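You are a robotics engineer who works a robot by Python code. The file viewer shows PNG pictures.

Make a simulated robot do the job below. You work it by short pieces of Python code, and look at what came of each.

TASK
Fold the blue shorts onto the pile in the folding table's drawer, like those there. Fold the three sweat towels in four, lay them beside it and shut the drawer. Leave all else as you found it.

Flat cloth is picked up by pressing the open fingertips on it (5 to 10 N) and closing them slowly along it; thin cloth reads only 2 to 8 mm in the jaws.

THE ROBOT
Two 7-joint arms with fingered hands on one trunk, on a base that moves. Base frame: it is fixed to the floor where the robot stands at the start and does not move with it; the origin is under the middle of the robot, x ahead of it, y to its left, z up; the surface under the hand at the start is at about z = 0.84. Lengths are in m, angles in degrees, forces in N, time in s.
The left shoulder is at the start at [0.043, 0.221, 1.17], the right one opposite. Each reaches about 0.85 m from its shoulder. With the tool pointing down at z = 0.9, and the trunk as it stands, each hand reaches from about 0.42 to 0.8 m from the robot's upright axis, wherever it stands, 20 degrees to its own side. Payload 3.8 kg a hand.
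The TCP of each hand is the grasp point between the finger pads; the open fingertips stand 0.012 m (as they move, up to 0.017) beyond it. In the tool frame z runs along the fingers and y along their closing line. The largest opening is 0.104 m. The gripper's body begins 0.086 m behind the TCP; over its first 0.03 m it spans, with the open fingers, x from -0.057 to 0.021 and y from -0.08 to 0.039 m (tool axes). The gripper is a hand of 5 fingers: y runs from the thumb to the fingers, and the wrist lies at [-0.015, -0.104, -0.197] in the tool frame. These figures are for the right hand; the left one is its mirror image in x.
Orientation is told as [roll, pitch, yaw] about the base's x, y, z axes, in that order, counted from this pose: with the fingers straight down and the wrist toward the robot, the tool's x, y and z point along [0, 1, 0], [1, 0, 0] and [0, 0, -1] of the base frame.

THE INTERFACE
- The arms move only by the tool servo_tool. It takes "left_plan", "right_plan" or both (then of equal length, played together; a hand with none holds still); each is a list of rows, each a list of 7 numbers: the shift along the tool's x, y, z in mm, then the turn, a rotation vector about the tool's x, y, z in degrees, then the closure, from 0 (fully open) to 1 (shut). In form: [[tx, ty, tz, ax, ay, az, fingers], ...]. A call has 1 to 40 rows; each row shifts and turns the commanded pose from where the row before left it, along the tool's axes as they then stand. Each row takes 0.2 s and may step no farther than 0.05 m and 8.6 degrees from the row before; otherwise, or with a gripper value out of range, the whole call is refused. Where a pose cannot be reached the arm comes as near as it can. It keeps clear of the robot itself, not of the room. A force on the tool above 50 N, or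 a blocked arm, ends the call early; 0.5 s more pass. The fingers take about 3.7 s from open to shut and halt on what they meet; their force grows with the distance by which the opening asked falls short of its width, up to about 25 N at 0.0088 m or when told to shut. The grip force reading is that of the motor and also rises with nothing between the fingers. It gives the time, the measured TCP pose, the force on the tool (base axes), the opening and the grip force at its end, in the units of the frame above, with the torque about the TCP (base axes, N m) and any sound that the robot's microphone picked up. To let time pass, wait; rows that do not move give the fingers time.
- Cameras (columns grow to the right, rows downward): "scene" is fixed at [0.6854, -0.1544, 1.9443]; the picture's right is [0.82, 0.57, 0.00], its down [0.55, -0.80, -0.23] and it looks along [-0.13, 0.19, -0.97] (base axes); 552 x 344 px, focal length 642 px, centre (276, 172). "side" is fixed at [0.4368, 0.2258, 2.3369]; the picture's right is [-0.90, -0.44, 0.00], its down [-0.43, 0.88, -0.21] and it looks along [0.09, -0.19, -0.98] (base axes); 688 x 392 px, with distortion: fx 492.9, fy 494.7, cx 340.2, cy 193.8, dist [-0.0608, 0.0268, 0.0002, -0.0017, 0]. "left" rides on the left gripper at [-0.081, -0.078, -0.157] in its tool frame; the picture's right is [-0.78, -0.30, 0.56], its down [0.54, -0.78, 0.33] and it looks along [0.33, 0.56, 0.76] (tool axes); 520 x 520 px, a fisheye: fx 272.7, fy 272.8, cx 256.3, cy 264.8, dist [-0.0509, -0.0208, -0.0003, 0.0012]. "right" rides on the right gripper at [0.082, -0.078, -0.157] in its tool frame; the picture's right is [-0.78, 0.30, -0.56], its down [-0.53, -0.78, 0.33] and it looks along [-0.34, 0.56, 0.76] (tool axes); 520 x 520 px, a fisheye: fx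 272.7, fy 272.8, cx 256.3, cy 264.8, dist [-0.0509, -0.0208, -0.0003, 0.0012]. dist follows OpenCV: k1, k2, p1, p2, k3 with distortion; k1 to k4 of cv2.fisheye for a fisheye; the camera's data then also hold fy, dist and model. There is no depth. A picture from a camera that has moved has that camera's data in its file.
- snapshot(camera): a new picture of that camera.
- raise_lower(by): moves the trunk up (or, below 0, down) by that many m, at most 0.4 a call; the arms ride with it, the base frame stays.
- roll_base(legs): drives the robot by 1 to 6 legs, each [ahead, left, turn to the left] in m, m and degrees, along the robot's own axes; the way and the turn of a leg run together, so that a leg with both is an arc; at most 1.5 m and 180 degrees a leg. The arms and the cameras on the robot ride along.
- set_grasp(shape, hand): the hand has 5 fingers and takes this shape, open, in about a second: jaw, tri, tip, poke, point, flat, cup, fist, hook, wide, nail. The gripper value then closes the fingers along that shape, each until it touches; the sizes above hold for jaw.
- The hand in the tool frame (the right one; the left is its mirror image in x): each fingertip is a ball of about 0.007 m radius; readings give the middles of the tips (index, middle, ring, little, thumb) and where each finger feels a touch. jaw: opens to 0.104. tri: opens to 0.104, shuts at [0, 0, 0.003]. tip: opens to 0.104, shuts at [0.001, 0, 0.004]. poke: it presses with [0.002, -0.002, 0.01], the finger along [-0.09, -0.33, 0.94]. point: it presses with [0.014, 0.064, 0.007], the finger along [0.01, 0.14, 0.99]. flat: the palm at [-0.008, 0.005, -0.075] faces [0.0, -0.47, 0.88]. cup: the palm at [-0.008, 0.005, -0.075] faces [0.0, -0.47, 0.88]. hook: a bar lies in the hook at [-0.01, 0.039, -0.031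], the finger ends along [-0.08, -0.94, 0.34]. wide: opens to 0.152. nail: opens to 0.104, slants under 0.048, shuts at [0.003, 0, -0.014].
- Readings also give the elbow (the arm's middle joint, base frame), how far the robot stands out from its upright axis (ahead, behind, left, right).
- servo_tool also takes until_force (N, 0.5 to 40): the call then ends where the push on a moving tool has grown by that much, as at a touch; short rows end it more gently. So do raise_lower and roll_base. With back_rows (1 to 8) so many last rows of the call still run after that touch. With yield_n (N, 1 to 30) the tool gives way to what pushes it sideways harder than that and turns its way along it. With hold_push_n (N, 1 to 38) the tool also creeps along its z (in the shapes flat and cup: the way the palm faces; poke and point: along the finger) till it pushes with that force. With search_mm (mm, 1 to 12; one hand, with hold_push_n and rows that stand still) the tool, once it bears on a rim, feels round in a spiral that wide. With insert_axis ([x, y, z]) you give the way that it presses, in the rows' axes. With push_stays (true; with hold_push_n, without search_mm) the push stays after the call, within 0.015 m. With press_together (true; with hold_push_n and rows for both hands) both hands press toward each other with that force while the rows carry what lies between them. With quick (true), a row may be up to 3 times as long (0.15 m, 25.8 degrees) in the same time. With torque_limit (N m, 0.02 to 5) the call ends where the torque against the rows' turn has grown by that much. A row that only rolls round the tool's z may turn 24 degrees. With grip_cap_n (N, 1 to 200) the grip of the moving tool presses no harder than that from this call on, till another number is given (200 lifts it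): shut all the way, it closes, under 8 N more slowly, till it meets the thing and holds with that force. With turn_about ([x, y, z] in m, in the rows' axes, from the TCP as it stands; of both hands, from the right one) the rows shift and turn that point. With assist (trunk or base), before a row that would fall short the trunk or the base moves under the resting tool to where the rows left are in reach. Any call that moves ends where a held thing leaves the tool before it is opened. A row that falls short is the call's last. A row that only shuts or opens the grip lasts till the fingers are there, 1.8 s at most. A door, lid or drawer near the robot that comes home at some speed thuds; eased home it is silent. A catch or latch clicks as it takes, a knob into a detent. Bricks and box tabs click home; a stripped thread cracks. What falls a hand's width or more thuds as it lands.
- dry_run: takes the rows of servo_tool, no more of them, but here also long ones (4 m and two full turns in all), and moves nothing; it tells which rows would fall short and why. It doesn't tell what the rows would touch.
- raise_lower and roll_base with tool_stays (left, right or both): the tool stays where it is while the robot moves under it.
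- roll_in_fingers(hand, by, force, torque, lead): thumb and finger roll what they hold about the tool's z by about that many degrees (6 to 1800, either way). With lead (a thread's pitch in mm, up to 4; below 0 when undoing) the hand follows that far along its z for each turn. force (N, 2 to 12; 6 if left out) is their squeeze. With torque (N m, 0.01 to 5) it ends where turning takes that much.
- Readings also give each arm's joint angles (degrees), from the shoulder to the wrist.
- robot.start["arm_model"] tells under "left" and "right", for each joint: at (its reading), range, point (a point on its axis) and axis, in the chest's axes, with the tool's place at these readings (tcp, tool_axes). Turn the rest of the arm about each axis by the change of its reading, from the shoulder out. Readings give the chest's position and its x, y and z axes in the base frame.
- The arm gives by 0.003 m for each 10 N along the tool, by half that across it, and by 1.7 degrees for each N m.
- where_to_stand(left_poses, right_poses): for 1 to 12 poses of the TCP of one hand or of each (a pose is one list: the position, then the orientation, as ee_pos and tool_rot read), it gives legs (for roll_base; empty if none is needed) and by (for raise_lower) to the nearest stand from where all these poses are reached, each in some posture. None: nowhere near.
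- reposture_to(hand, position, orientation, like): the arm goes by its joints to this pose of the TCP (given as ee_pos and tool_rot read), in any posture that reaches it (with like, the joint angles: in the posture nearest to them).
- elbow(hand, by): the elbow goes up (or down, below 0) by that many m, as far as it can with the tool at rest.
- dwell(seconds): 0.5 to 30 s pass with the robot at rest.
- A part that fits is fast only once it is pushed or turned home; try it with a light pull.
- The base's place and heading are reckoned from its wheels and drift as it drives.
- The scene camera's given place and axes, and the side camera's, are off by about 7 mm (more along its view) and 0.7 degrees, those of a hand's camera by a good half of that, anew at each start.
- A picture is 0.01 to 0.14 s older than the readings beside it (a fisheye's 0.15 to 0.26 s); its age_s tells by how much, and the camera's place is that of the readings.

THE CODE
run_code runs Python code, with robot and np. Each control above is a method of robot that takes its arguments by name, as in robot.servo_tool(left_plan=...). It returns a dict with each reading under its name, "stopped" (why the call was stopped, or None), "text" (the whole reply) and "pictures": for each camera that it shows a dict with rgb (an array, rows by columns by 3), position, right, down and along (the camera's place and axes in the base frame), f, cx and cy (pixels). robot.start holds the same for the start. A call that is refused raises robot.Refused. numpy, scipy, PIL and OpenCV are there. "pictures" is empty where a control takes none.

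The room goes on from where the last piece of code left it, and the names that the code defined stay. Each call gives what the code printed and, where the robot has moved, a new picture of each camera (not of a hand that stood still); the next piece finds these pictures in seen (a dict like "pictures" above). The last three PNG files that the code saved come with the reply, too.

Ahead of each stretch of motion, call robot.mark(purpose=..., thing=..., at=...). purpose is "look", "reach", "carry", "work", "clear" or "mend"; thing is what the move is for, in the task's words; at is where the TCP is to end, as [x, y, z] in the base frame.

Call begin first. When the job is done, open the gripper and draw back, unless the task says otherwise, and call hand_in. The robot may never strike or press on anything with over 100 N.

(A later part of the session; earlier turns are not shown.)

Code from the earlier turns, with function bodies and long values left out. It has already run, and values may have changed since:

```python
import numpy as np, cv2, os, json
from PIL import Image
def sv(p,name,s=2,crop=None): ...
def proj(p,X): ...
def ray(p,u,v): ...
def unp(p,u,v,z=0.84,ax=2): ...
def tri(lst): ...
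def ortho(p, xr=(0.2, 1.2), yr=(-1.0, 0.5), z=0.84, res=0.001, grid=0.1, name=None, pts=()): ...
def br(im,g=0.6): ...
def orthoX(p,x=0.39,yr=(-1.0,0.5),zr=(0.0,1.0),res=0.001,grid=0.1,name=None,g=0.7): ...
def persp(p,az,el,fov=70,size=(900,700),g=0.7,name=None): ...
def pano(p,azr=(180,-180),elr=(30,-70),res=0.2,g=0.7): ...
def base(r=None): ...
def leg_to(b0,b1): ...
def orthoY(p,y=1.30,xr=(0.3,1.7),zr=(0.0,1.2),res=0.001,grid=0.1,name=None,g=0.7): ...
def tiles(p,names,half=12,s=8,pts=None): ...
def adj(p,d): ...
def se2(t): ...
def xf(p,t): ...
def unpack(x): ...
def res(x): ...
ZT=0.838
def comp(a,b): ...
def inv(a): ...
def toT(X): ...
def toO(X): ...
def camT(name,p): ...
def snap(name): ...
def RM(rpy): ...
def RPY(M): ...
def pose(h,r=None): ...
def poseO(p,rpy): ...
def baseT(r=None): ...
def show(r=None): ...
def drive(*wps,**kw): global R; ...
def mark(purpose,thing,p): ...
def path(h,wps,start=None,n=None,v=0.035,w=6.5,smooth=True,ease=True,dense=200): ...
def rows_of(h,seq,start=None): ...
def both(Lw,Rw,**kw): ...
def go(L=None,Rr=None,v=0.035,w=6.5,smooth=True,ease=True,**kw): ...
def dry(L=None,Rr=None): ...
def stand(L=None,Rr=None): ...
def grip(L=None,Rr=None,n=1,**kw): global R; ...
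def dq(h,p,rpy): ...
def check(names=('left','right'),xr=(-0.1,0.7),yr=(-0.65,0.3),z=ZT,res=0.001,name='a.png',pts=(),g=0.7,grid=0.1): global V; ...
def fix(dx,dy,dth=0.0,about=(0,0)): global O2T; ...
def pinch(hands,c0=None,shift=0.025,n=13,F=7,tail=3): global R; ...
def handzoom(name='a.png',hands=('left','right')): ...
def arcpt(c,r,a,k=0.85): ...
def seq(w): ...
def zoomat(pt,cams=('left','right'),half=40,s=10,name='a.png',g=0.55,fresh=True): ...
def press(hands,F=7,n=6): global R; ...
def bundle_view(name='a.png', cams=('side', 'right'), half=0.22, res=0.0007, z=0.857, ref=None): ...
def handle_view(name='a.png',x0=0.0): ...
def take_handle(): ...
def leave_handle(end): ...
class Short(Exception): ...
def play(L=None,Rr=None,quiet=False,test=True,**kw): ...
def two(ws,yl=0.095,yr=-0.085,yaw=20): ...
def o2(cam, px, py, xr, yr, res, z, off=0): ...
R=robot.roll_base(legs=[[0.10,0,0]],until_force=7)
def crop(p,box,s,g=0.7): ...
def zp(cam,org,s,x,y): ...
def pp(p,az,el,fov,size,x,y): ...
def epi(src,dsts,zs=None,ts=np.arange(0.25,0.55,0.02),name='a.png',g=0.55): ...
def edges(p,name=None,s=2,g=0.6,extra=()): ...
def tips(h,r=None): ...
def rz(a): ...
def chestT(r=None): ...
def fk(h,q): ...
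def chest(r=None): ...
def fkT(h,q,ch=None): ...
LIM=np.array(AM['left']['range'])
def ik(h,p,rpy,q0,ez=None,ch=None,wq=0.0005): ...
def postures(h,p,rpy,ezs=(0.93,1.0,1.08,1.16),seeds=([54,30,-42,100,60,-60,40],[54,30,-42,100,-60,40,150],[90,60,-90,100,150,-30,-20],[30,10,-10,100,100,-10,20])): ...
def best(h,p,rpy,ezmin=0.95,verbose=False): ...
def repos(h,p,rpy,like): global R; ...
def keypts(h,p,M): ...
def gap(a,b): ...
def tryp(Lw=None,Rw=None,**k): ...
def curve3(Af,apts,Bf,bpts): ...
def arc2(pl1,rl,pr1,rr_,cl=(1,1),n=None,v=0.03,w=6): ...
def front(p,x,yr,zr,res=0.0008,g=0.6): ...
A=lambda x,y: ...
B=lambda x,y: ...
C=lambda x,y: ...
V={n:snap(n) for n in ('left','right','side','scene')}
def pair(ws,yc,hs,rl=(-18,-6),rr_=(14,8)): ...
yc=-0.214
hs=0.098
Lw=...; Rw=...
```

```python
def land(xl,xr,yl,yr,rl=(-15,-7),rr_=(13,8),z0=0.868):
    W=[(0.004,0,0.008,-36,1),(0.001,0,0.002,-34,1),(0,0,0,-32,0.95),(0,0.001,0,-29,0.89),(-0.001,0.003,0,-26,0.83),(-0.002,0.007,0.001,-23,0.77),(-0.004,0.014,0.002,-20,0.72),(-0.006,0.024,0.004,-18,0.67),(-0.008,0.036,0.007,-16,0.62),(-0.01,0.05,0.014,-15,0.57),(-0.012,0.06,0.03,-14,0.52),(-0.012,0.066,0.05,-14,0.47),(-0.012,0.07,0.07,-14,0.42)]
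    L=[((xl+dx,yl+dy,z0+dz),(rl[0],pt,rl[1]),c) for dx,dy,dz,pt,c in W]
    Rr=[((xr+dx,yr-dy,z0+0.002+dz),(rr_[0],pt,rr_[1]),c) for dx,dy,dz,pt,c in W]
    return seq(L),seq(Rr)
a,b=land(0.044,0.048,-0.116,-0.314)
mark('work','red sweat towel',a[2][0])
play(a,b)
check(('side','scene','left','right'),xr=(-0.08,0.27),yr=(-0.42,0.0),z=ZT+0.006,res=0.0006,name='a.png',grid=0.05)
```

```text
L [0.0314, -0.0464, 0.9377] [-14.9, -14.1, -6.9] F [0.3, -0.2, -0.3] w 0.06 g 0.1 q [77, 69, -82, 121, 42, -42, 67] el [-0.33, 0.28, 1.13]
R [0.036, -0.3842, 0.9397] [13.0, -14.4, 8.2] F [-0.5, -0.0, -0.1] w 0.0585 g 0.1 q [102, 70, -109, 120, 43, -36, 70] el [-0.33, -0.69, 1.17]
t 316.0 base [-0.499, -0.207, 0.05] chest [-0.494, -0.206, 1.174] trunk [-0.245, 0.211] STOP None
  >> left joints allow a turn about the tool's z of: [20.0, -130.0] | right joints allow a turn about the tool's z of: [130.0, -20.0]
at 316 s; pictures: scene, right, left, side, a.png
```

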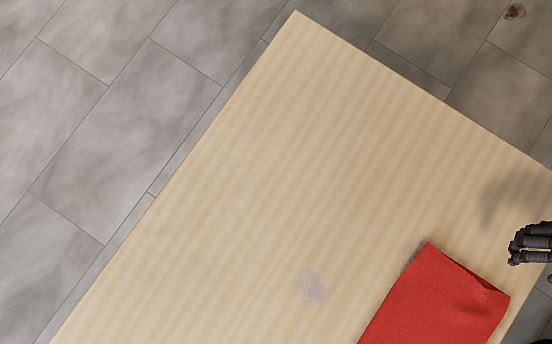

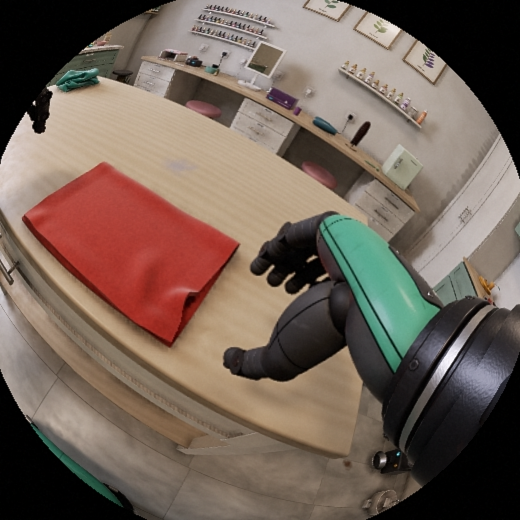

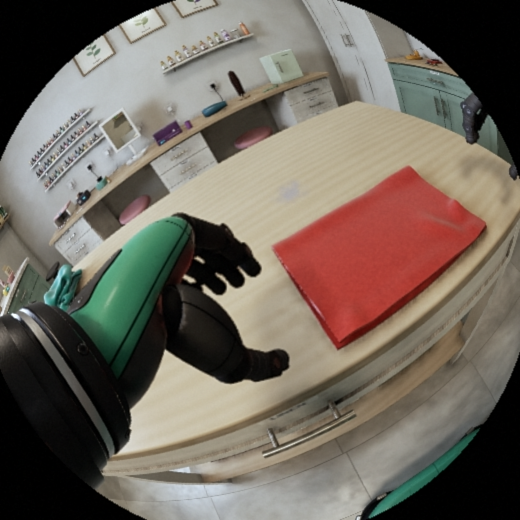

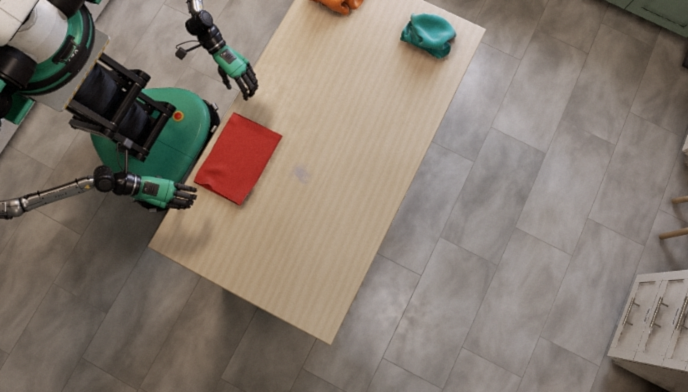

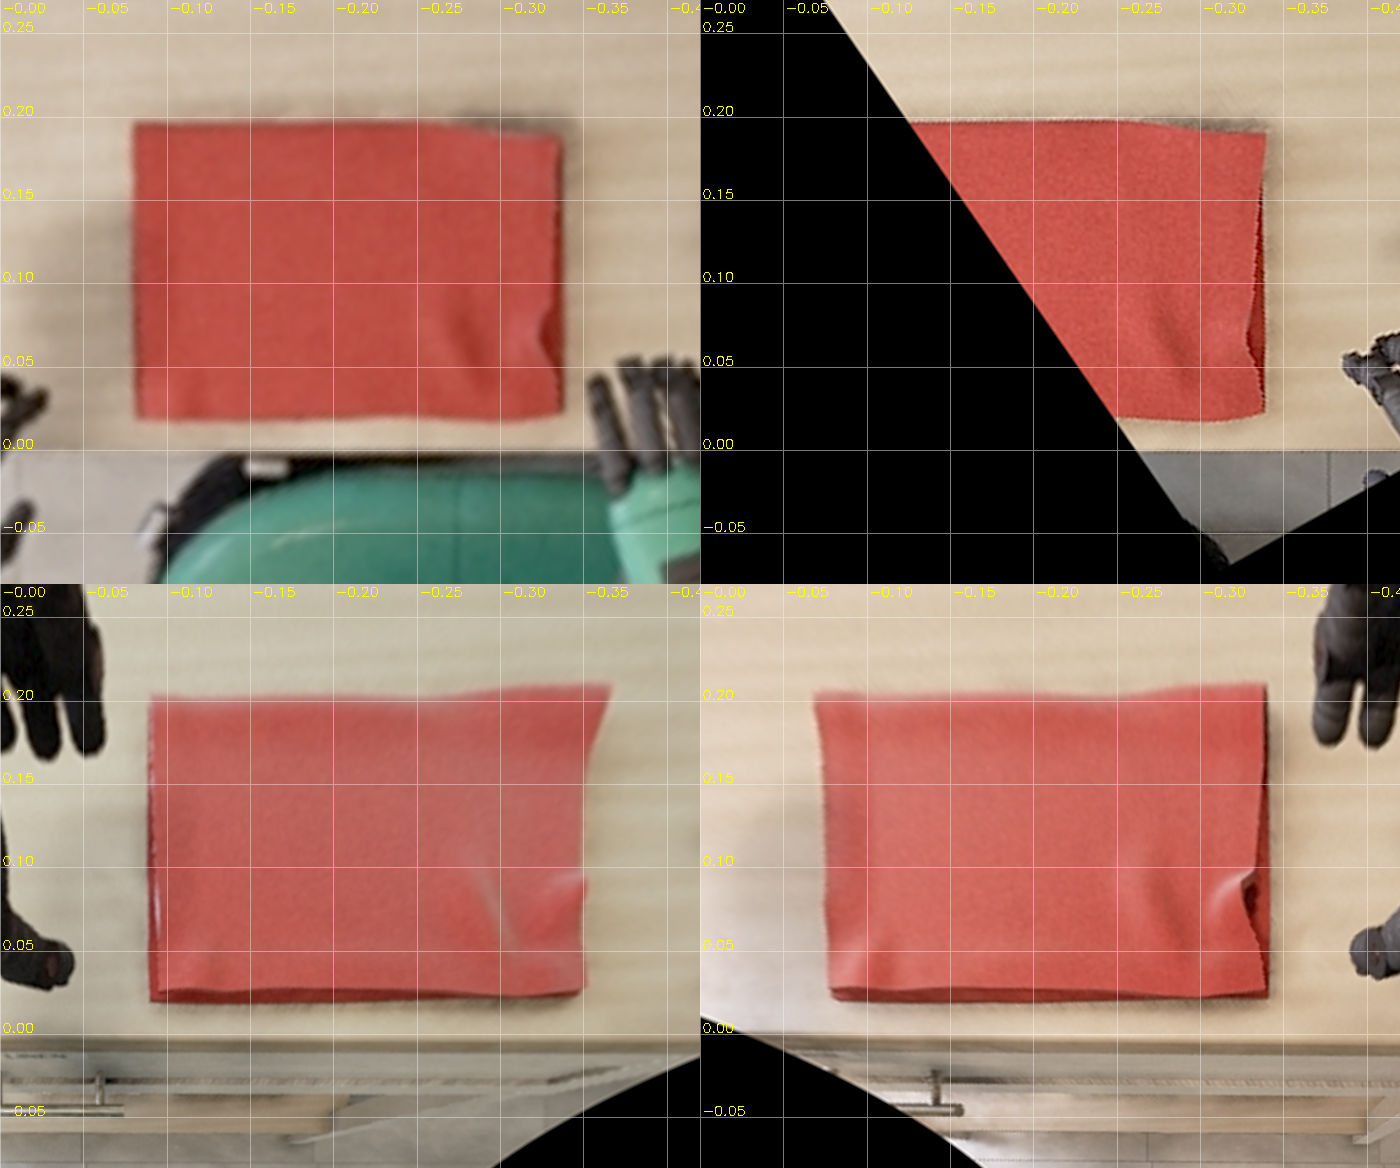

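```python
ye=-0.083; xl=0.165; xr=0.048; yt=-0.342
Lw=[((xl-0.03,ye+0.02,0.94),(0,0,-60),0.5),((xl,ye-0.004,0.90),(0,0,-88),0.52),((xl,ye-0.004,0.856),(0,0,-88),0.52)]
Rw=[((xr,ye-0.12,0.95),(0,0,60),0.5),((xr,ye-0.004,0.90),(0,0,88),0.52),((xr,ye-0.004,0.858),(0,0,88),0.52)]
L2=[((xl,-0.21,0.95),(0,0,-88),1),((xl,yt+0.03,0.87),(0,10,-88),1),((xl,yt-0.03,0.87),(0,10,-88),1)]
R2=[((xr,-0.21,0.95),(0,-15,88),1),((xr,yt+0.03,0.87),(0,-30,88),1),((xr,yt-0.03,0.87),(0,-10,88),1)]
print(tryp(Lw,Rw,v=0.04,w=8))
print(tryp(Lw+L2,Rw+R2,v=0.05,w=8))
for h,W in (('left',Lw[-1:]+L2),('right',Rw[-1:]+R2)):
    for w in W: print(h,w[:2],best(h,w[0],w[1]))
```

```text
(15, 'left hand would fall short: row 13, 14, 15 (row 13: the arm is stretched; short by 0.007 m and 3.0 degrees; the last pose is in reach with the trunk moved by -0.15 m; with assist the robot looks for a place from which the rows are')
(25, 'left hand would fall short: row 14, 15, 18, 19, 20, 21, 22, 23, 24, 25 (row 14: the arm is stretched; short by 0.023 m and 3.0 degrees; no clear posture reaches the last pose from here; it does with the base 0.1 m ahead and 0.0 to')
left ((0.165, -0.08700000000000001, 0.856), (0, 0, -88)) None
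left ((0.165, -0.21, 0.95), (0, 0, -88)) None
left ((0.165, -0.31200000000000006, 0.87), (0, 10, -88)) None
left ((0.165, -0.372, 0.87), (0, 10, -88)) None
right ((0.048, -0.08700000000000001, 0.858), (0, 0, 88)) (28, [83, 5, -87, 55, 104, -55, -47], [-0.17, -0.42, 1.1])
right ((0.048, -0.21, 0.95), (0, -15, 88)) (48, [79, 33, -73, 78, 115, -59, -56], [-0.2, -0.56, 1.1])
right ((0.048, -0.31200000000000006, 0.87), (0, -30, 88)) (41, [55, 38, -50, 68, 123, -69, -84], [-0.26, -0.59, 1.02])
right ((0.048, -0.372, 0.87), (0, -10, 88)) (39, [77, 47, -80, 73, 125, -64, -77], [-0.25, -0.62, 1.1])
at 316 s; pictures: scene, side
```

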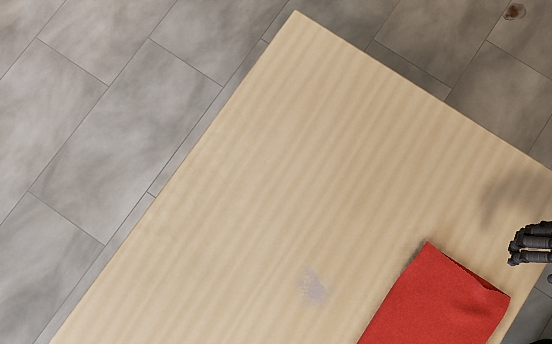

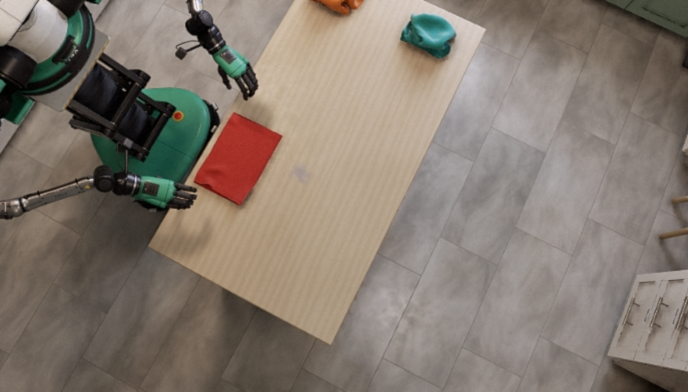

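```python
def chest_at(bx,by,dz=0):
    c,C=chest(); b=baseT(); return c+[bx-b[0],by-b[1],dz],C
def best(h,p,rpy,ezmin=0.95,ch=None):
    out=[]
    for ez in (1.02,1.1,1.2):
        for s in ([60,30,-40,100,80,-60,20],[50,30,-50,110,-10,-60,130]):
            q,e,a,el=ik(h,np.array(p,float),rpy,s,ez,ch=ch)
            if e<0.003 and a<1 and q[5]<0 and el[2]>ezmin-0.02: out.append((int(np.minimum(q-LIM[:,0],LIM[:,1]-q).min()),q.round().astype(int).tolist(),el.round(2).tolist()))
    return max(out) if out else None
ch=chest_at(-0.37,-0.24)
for h,W in (('left',Lw[-1:]+L2),('right',Rw[-1:]+R2)):
    for w in W: print(h,w[:2],best(h,w[0],w[1],ch=ch))
```

```text
left ((0.165, -0.08700000000000001, 0.856), (0, 0, -88)) (51, [77, 46, -81, 79, 111, -64, -65], [-0.11, 0.17, 1.1])
left ((0.165, -0.21, 0.95), (0, 0, -88)) (42, [79, 31, -68, 81, 98, -72, -44], [-0.07, 0.11, 1.1])
left ((0.165, -0.31200000000000006, 0.87), (0, 10, -88)) (32, [82, 10, -82, 64, 91, -66, -38], [-0.04, 0.0, 1.1])
left ((0.165, -0.372, 0.87), (0, 10, -88)) (20, [82, -2, -80, 51, 89, -67, -39], [-0.04, -0.06, 1.1])
right ((0.048, -0.08700000000000001, 0.858), (0, 0, 88)) (36, [83, 14, -93, 89, 86, -47, -15], [-0.04, -0.5, 1.1])
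right ((0.048, -0.21, 0.95), (0, -15, 88)) (32, [107, 43, -111, 111, 128, -30, -46], [-0.1, -0.64, 1.2])
right ((0.048, -0.31200000000000006, 0.87), (0, -30, 88)) (38, [38, 55, -48, 105, 121, -52, -74], [-0.21, -0.69, 1.02])
right ((0.048, -0.372, 0.87), (0, -10, 88)) (34, [66, 65, -75, 110, 114, -52, -61], [-0.19, -0.71, 1.1])
at 316 s; pictures: none, as the robot has not moved
```

```python
mark('reach','red sweat towel',(xl,ye,0.89))
drive((-0.375,-0.235,0))
Lw=[((xl,ye-0.004,0.93),(0,0,-60),0.5),((xl,ye-0.004,0.89),(0,0,-88),0.52)]
Rw=[((xr+0.02,ye-0.16,0.945),(4,-4,55),0.5),((xr,ye-0.03,0.915),(0,0,85),0.52),((xr,ye-0.004,0.89),(0,0,88),0.52)]
a,b=both(Lw,Rw,v=0.035,w=7); print(gap(a,b))
print(tryp(Lw,Rw,v=0.035,w=7))
```

```text
L [0.1594, -0.0779, 0.9374] [-14.9, -14.0, -7.1] F [0.1, -0.1, -0.3] w 0.06 g 0.1 q [77, 69, -82, 122, 42, -42, 67] el [-0.2, 0.25, 1.13]
R [0.1633, -0.4151, 0.9392] [13.0, -14.3, 8.1] F [-0.6, -0.2, -0.3] w 0.0585 g 0.1 q [102, 70, -109, 120, 43, -36, 70] el [-0.2, -0.72, 1.17]
t 318.1 base [-0.368, -0.235, -0.05] chest [-0.366, -0.236, 1.174] trunk [-0.246, 0.211] STOP None
([0.28, 0.27, 0.27, 0.26, 0.24, 0.21, 0.18, 0.16, 0.14, 0.13, 0.12, 0.11, 0.1, 0.1, 0.1], [0.32, 0.3, 0.28, 0.26, 0.24, 0.23, 0.21, 0.19, 0.17, 0.16, 0.14, 0.13, 0.12, 0.12, 0.12])
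(15, 'every row is in reach')
at 318 s; pictures: scene, right, left, side
```

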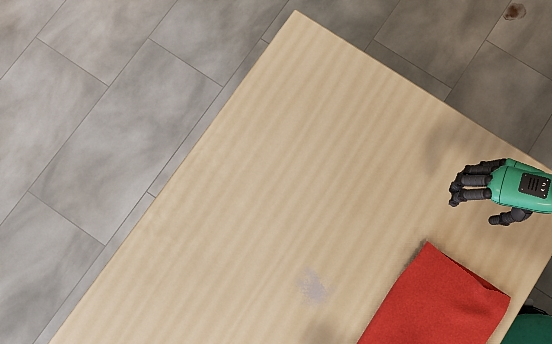

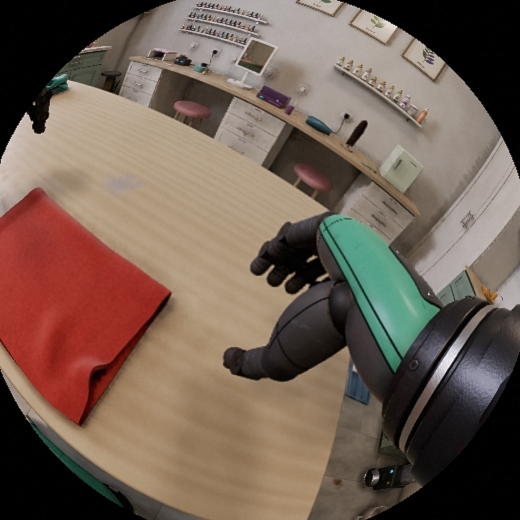

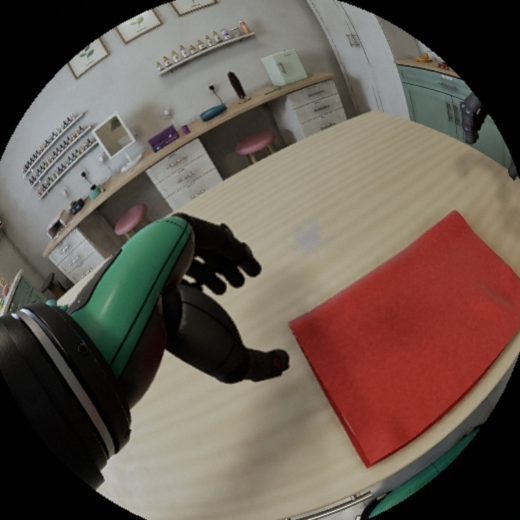

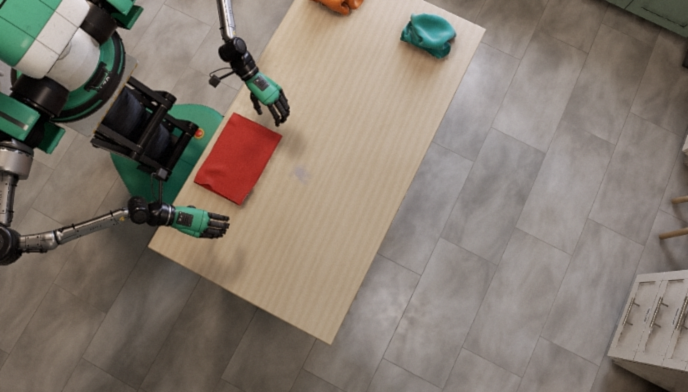

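```python
play(a,b)
check(('side','scene','left','right'),xr=(-0.08,0.27),yr=(-0.42,0.0),z=ZT+0.006,res=0.0006,name='a.png',grid=0.05,pts=list(tips('left'))+list(tips('right')))
```

```text
L [0.1638, -0.087, 0.8907] [-0.1, -0.4, -88.0] F [0.4, -0.2, -0.4] w 0.0498 g 0.1 q [82, 47, -81, 82, 113, -66, -62] el [-0.11, 0.18, 1.12]
R [0.0471, -0.0865, 0.8904] [0.1, 0.0, 87.8] F [0.0, -0.3, -0.3] w 0.0505 g 0.1 q [98, 13, -104, 92, 100, -40, -15] el [-0.04, -0.5, 1.17]
t 321.4 base [-0.368, -0.235, -0.05] chest [-0.367, -0.235, 1.173] trunk [-0.246, 0.211] STOP None
  >> left joints allow a turn about the tool's z of: [120.0, -90.0] | right joints allow a turn about the tool's z of: [10.0, -80.0]
at 321 s; pictures: scene, right, left, side, a.png
```

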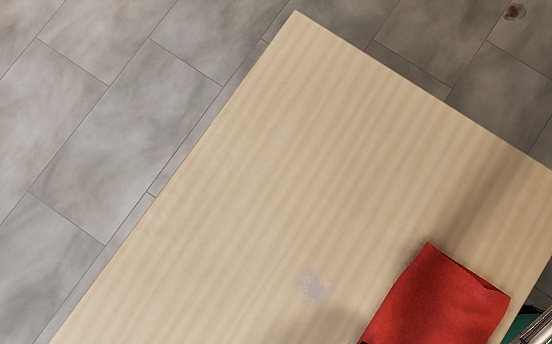

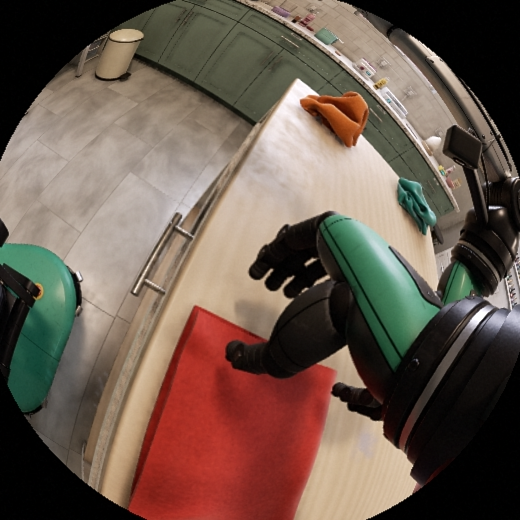

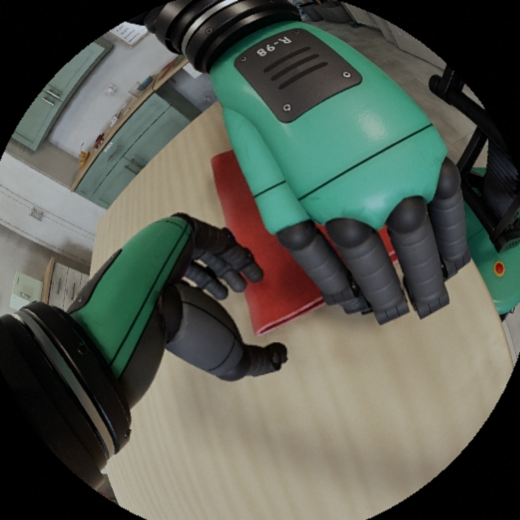

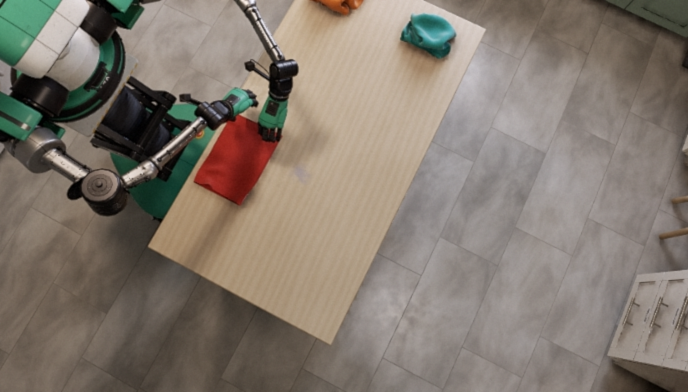

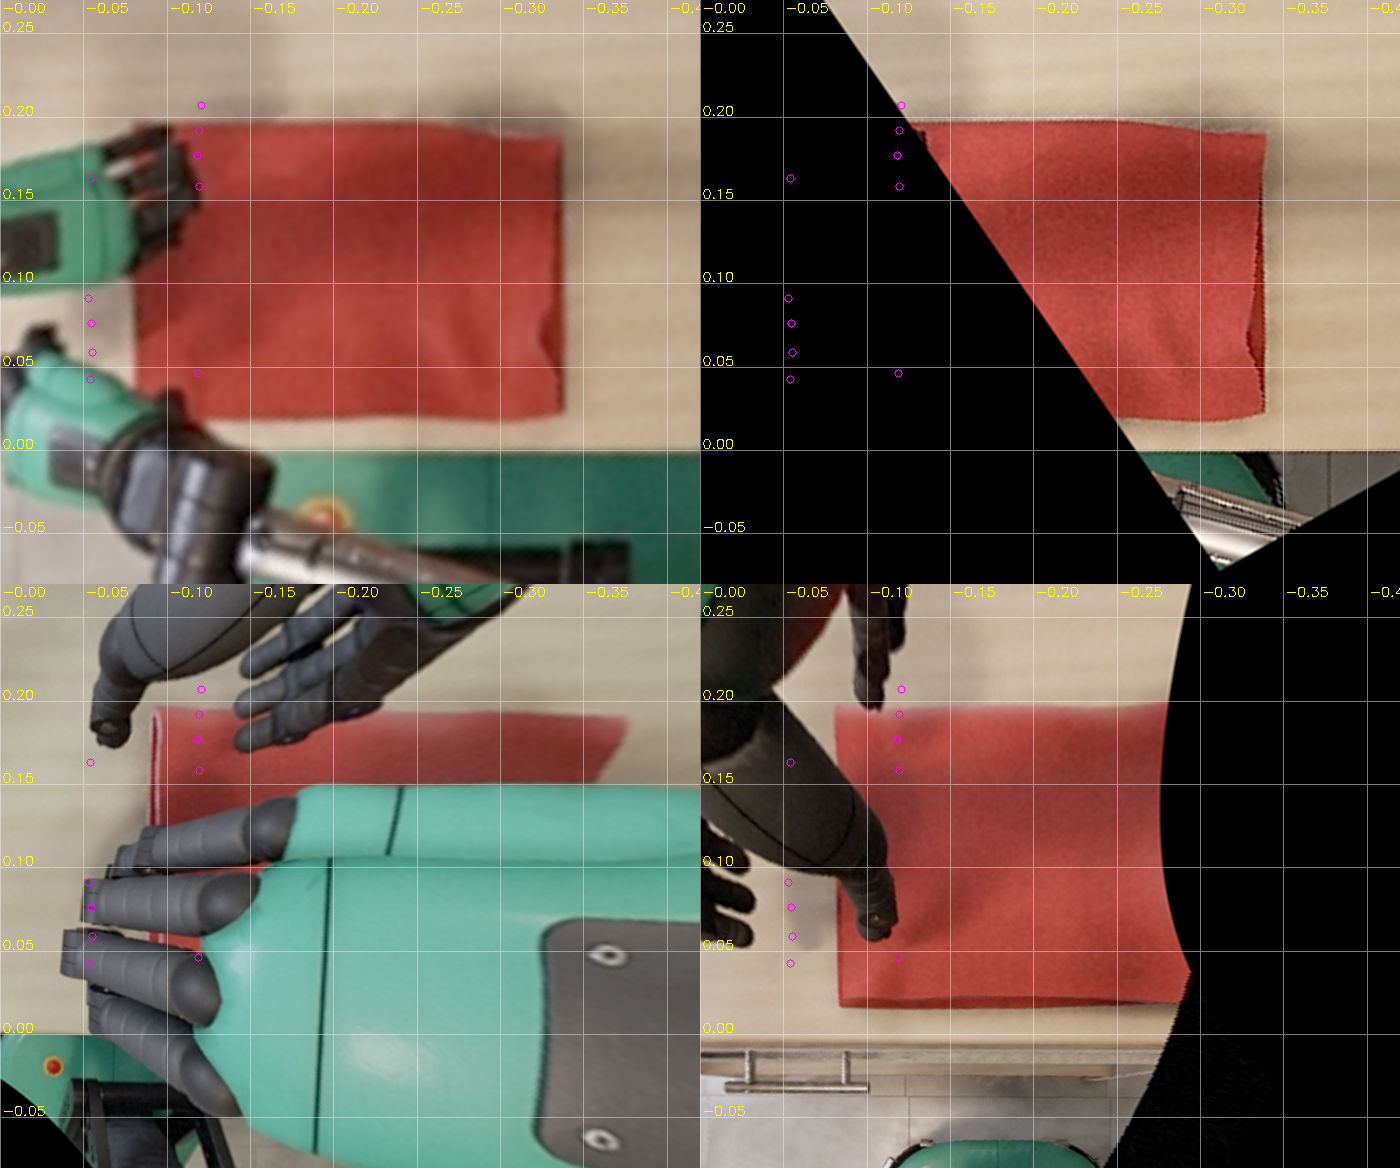

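```python
mark('reach','red sweat towel',(xl,-0.092,0.855))
go([((0.163,-0.093,0.862),(0,0,-88),0.52)],[((0.047,-0.087,0.864),(0,0,88),0.52)],v=0.015,quiet=True)
press(['left','right'],F=7,n=5)
pinch(['left','right'],shift={'left':-0.019,'right':0.019},n=11,F=7,tail=2)
handzoom('a.png')
print(R['left_fingertips'],R['right_fingertips'])
```

```text
L [0.1636, -0.0941, 0.8564] [0.3, 0.0, -88.0] F [0.0, 0.0, 5.9] w 0.0502 g 0.2 q [78, 45, -82, 80, 111, -63, -64] el [-0.11, 0.17, 1.1]
R [0.0465, -0.0865, 0.8593] [-0.2, 0.2, 88.2] F [-0.3, -0.6, 6.3] w 0.0509 g 0.1 q [94, 12, -106, 90, 98, -38, -17] el [-0.04, -0.49, 1.15]
t 324.2 base [-0.368, -0.235, -0.05] chest [-0.368, -0.236, 1.173] trunk [-0.246, 0.211] STOP None
  >> left_mean force: [0.17, 0.01, 3.72] | right_mean force: [0.25, 0.46, 4.12] | left joints allow a turn about the tool's z of: [110.0, -90.0] | right joints allow a turn about the tool's z of: [10.0, -80.0]
L [0.163, -0.1113, 0.8563] [0.1, 0.2, -88.0] F [-0.2, 1.0, 6.5] w 0.0114 g 24.9 q [78, 43, -82, 80, 110, -62, -61] el [-0.1, 0.16, 1.1]
R [0.0473, -0.1051, 0.8583] [-0.3, -0.3, 88.1] F [1.9, 0.2, 6.3] w 0.0046 g 25.0 q [94, 16, -106, 92, 98, -37, -18] el [-0.04, -0.51, 1.15]
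t 327.3 base [-0.368, -0.235, -0.05] chest [-0.368, -0.236, 1.173] trunk [-0.246, 0.211] STOP None
  >> left_mean force: [0.88, -1.85, 7.49] | right_mean force: [-2.11, -0.76, 5.71] | left joints allow a turn about the tool's z of: [110.0, -90.0] | right joints allow a turn about the tool's z of: [10.0, -80.0]
[[-0.0063, 0.0133, 0.003], [0.0105, 0.0118, 0.0029], [0.0268, 0.0086, 0.0008], [0.0417, 0.0107, -0.0121], [-0.0021, -0.0035, -0.0003]] [[0.0109, 0.0066, 0.0038], [-0.0106, 0.0104, 0.0035], [-0.0282, 0.0048, 0.0013], [-0.0428, 0.0058, -0.0118], [0.0013, -0.0041, 0.0002]]
at 327 s; pictures: scene, right, left, side, a.png
```

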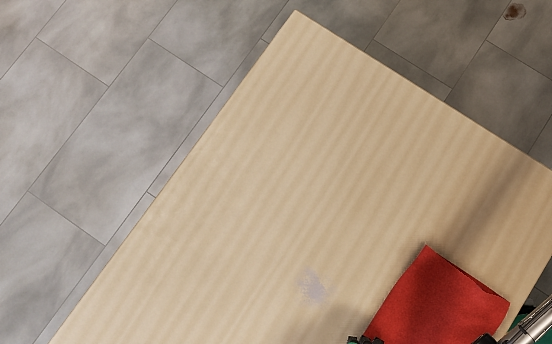

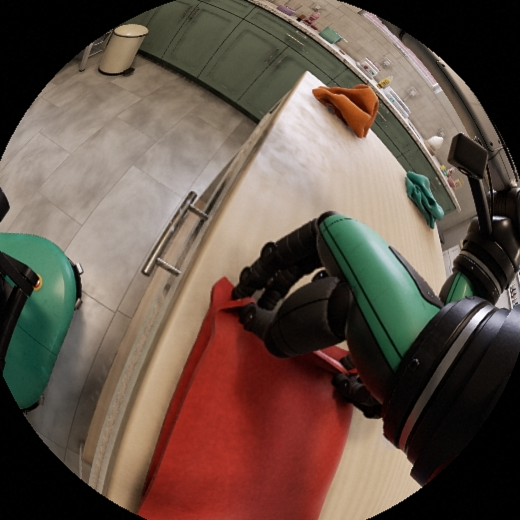

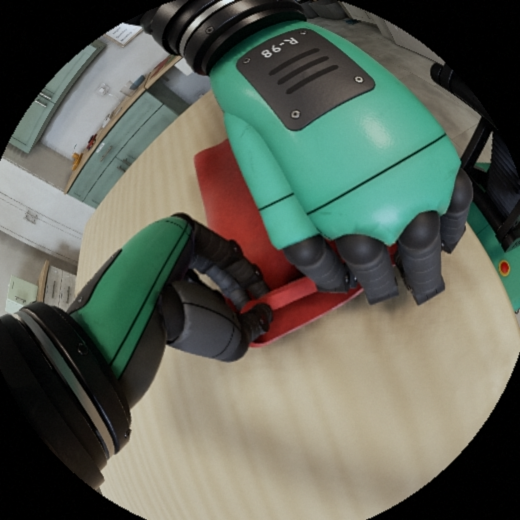

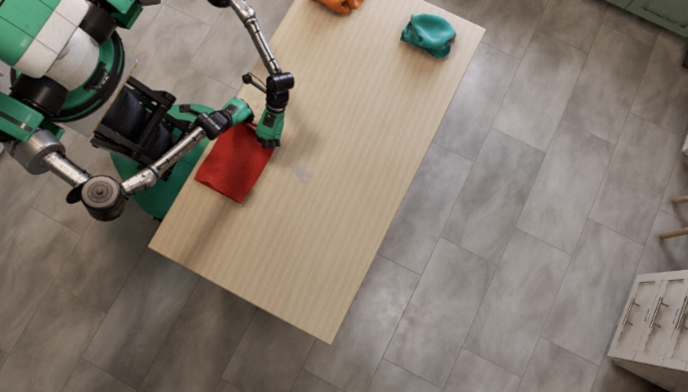

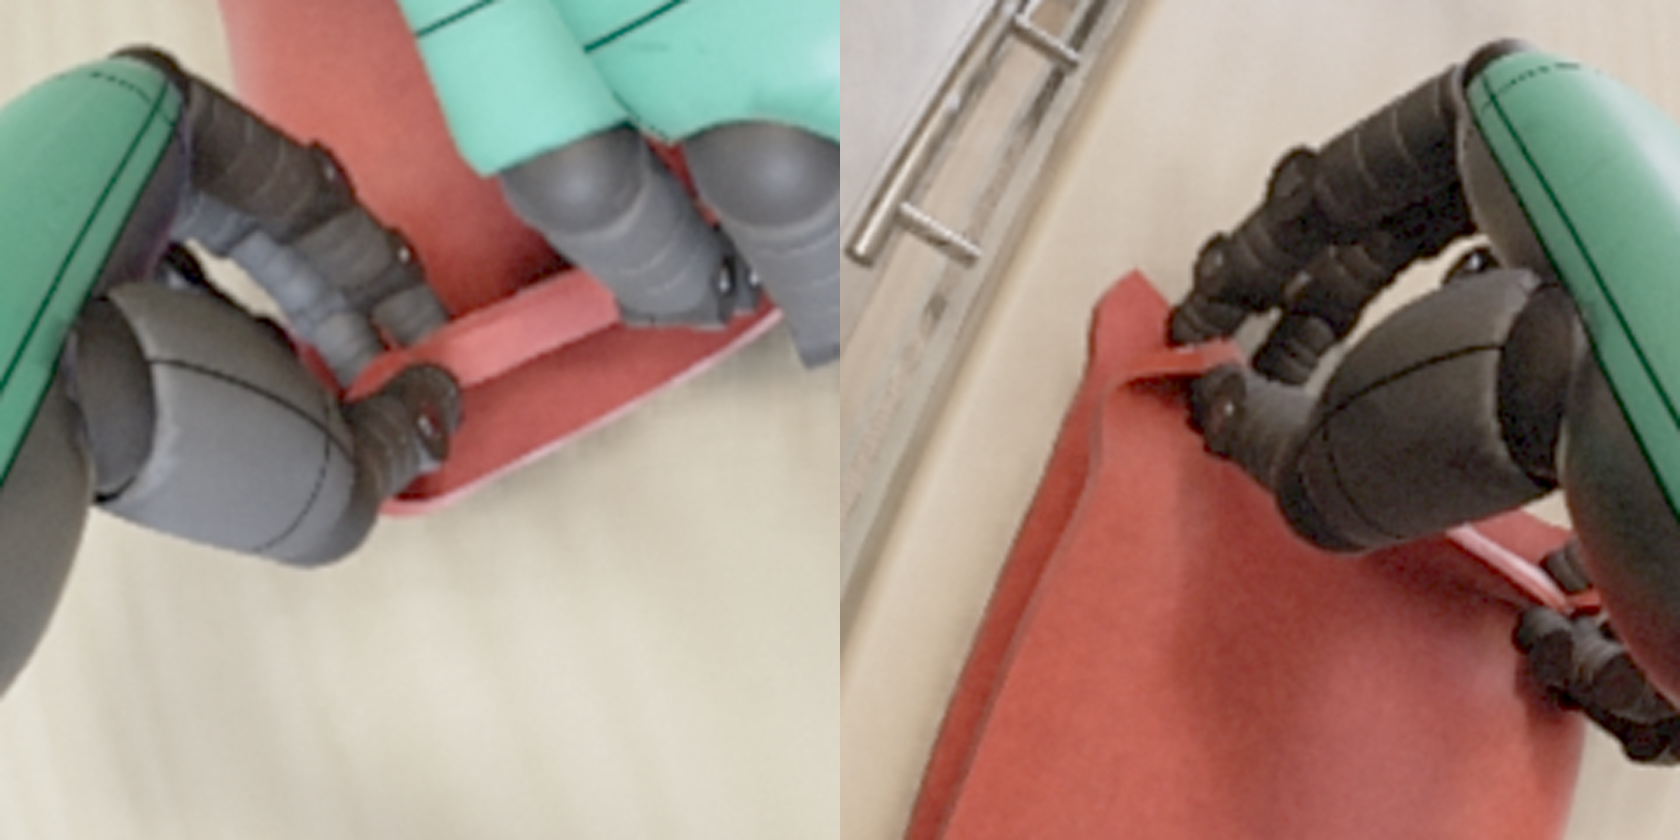

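```python
check(('side','scene','left','right'),xr=(-0.08,0.27),yr=(-0.42,0.0),z=ZT+0.004,res=0.0006,name='a.png',grid=0.05,pts=list(tips('left'))+list(tips('right')))
Image.fromarray(np.hstack([crop(V['left'],(220,250,380,380),6,0.45),crop(V['right'],(170,260,310,390),6,0.45)])).save('b.png')
print(R['text'][-1500:])
```

```text
t: 327.3
left_ee_pos: [0.8554, -0.1198, 0.8563]
left_tool_rot: [0.1, 0.2, 89.4]
left_ft_force: [0.2, -1.0, 6.5]
left_mean force: [0.88, -1.85, 7.49]
left_wrist_torque: [0.05, -0.07, -0.02]
left_width: 0.0114
left_gripper_force: 24.9
left_shape: jaw
left_fingertips: [[-0.0063, 0.0133, 0.003], [0.0105, 0.0118, 0.0029], [0.0268, 0.0086, 0.0008], [0.0417, 0.0107, -0.0121], [-0.0021, -0.0035, -0.0003]]
left_joint angles: [78.3, 43.3, -81.9, 79.8, 109.5, -62.0, -61.3]
left_elbow: [1.1091, -0.406, 1.0992]
right_ee_pos: [0.9707, -0.1314, 0.8583]
right_tool_rot: [-0.3, -0.3, -94.5]
right_ft_force: [-1.9, -0.1, 6.3]
right_mean force: [-2.11, -0.76, 5.71]
right_wrist_torque: [-0.02, 0.0, 0.0]
right_width: 0.0046
right_gripper_force: 25.0
right_shape: jaw
right_fingertips: [[0.0109, 0.0066, 0.0038], [-0.0106, 0.0104, 0.0035], [-0.0282, 0.0048, 0.0013], [-0.0428, 0.0058, -0.0118], [0.0013, -0.0041, 0.0002]]
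right_joint angles: [94.3, 15.9, -105.7, 92.4, 97.5, -37.4, -17.5]
right_elbow: [1.0769, 0.27, 1.1492]
left joints allow a turn about the tool's z of: [110.0, -90.0]
right joints allow a turn about the tool's z of: [10.0, -80.0]
trunk travel left (down, up): [-0.246, 0.211]
robot x, y, heading: [1.3915, -0.0204, 177.3]
stands out: [0.6, 0.35, 0.47, 0.36]
chest position: [1.3917, -0.0203, 1.1733]
chest axes: [[-0.9919, 0.0506, -0.1168], [-0.051, -0.9987, 0.0], [-0.1166, 0.0059, 0.9932]]
at 328 s; pictures: a.png, b.png
```

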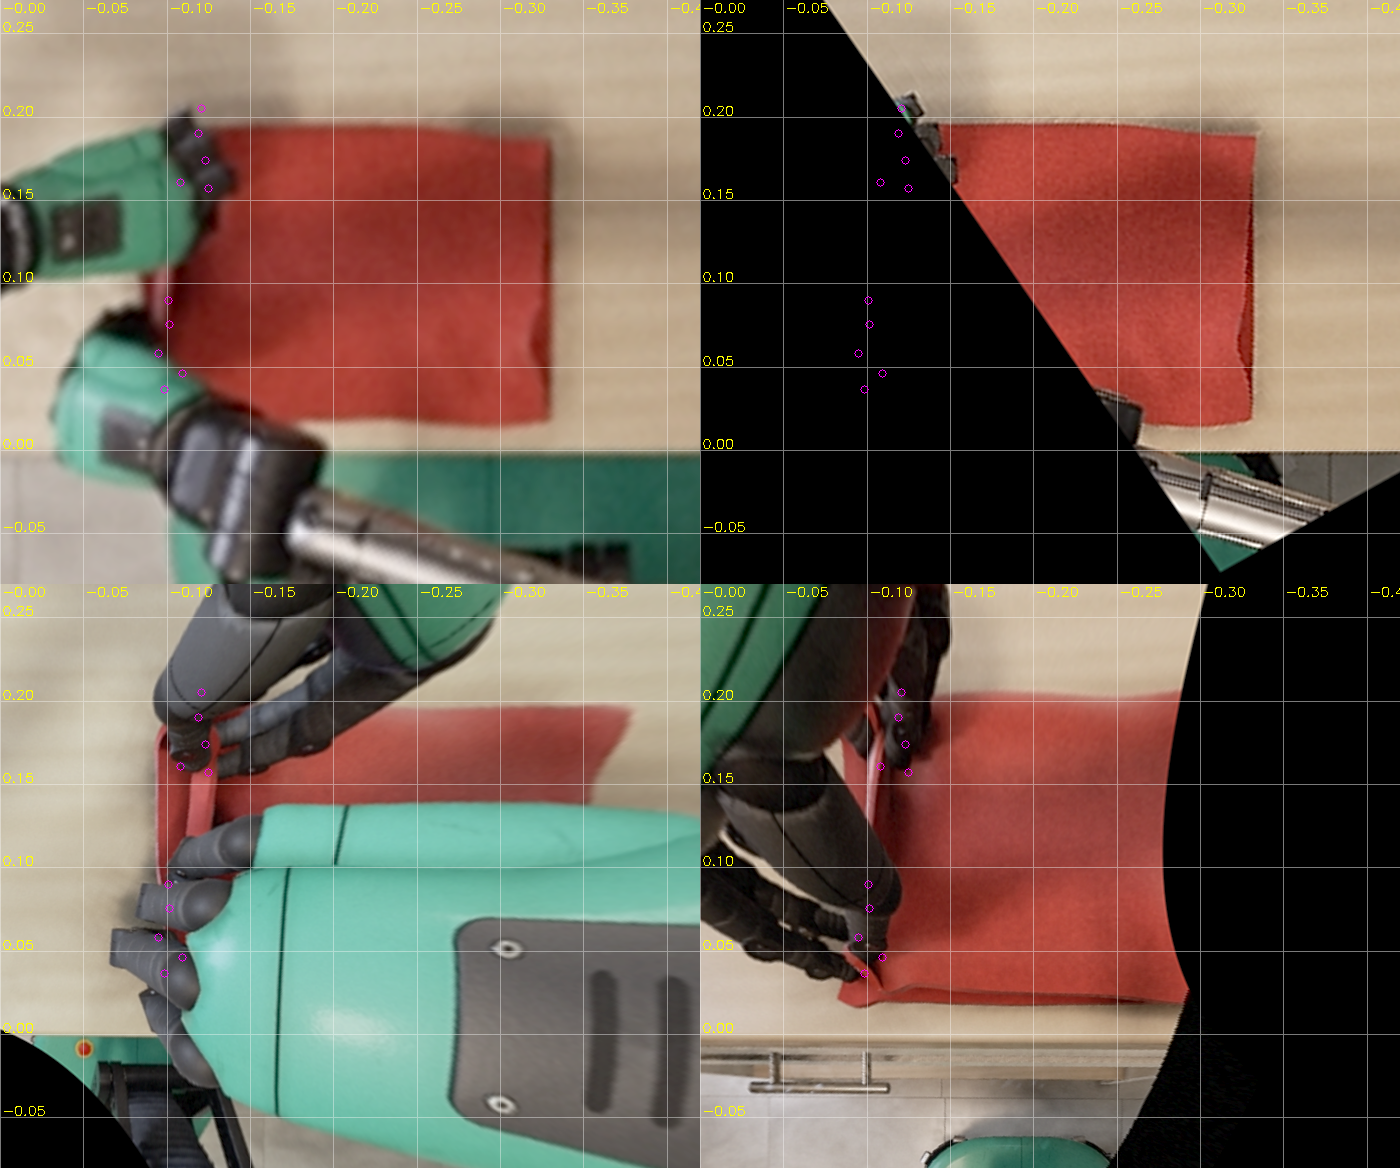

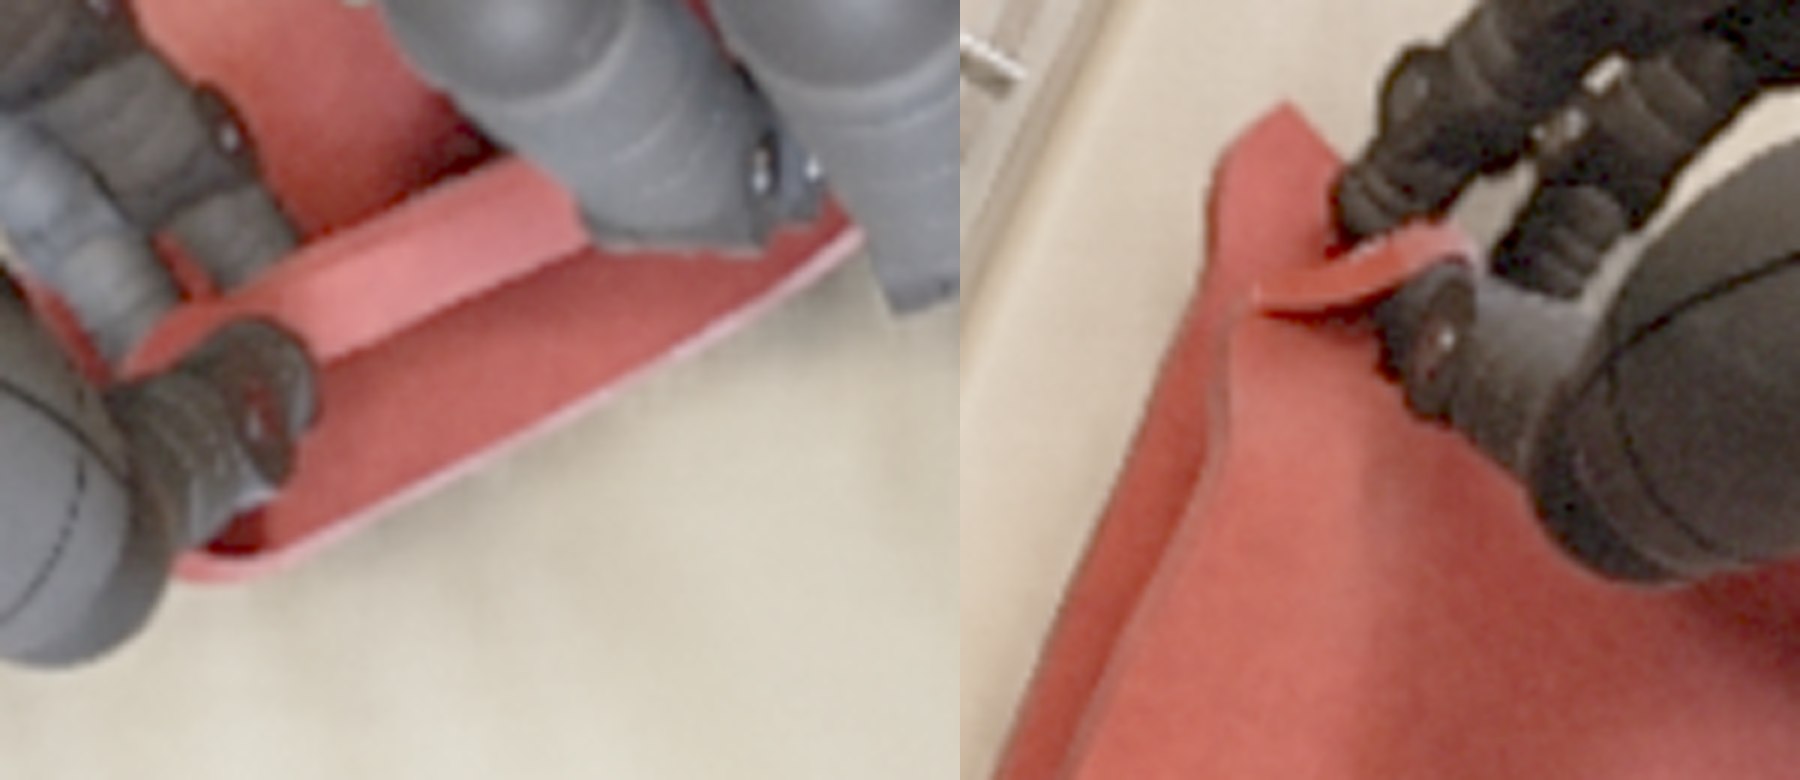

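```python
mark('mend','red sweat towel',(0.049,-0.099,0.862))
s=seq([((0.048,-0.104,0.862),(0,1,88),0.93),((0.048,-0.103,0.866),(0,2,88),0.86),((0.049,-0.102,0.869),(0,4,88),0.79),((0.049,-0.101,0.871),(0,5,88),0.73),((0.05,-0.10,0.871),(0,6,88),0.67),((0.05,-0.099,0.870),(0,7,88),0.61),((0.05,-0.098,0.868),(0,8,88),0.55),((0.05,-0.098,0.865),(0,8,88),0.53)])
play(None,s)
print(R['right_fingertips'],tips('right').round(4),[k for k in R if 'touch' in k])
V={n:snap(n) for n in ('left','right')}
Image.fromarray(np.hstack([crop(V['left'],(220,250,380,380),6,0.45),crop(V['right'],(170,260,310,390),6,0.45)])).save('b.png')
check(('left','right'),xr=(-0.03,0.22),yr=(-0.25,0.0),z=ZT+0.004,res=0.0004,name='a.png',grid=0.05,pts=list(tips('left'))+list(tips('right')))
```

```text
L [0.1646, -0.1115, 0.8567] [0.3, 0.1, -87.9] F [1.3, 1.0, 7.7] w 0.008 g 25.3 q [78, 43, -82, 80, 110, -62, -61] el [-0.1, 0.16, 1.1]
R [0.0493, -0.099, 0.8608] [0.2, 8.0, 88.2] F [-0.1, -0.3, 0.0] w 0.0467 g 0.0 q [97, 9, -106, 87, 98, -46, -15] el [-0.04, -0.48, 1.16]
t 329.8 base [-0.368, -0.235, -0.05] chest [-0.368, -0.235, 1.173] trunk [-0.246, 0.211] STOP None
  >> right joints allow a turn about the tool's z of: [140.0, -60.0]
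[[0.0054, 0.0311, 0.0042], [-0.0116, 0.0309, 0.0037], [-0.0277, 0.0316, 0.0], [-0.0432, 0.0337, -0.0116], [-0.0004, -0.0317, 0.0038]] [[ 0.0448 -0.0686  0.8523]
 [ 0.0618 -0.0693  0.8528]
 [ 0.0779 -0.0686  0.8563]
 [ 0.0935 -0.0654  0.8674]
 [ 0.0487 -0.1309  0.8614]] []
at 330 s; pictures: scene, right, left, side, b.png, a.png
```

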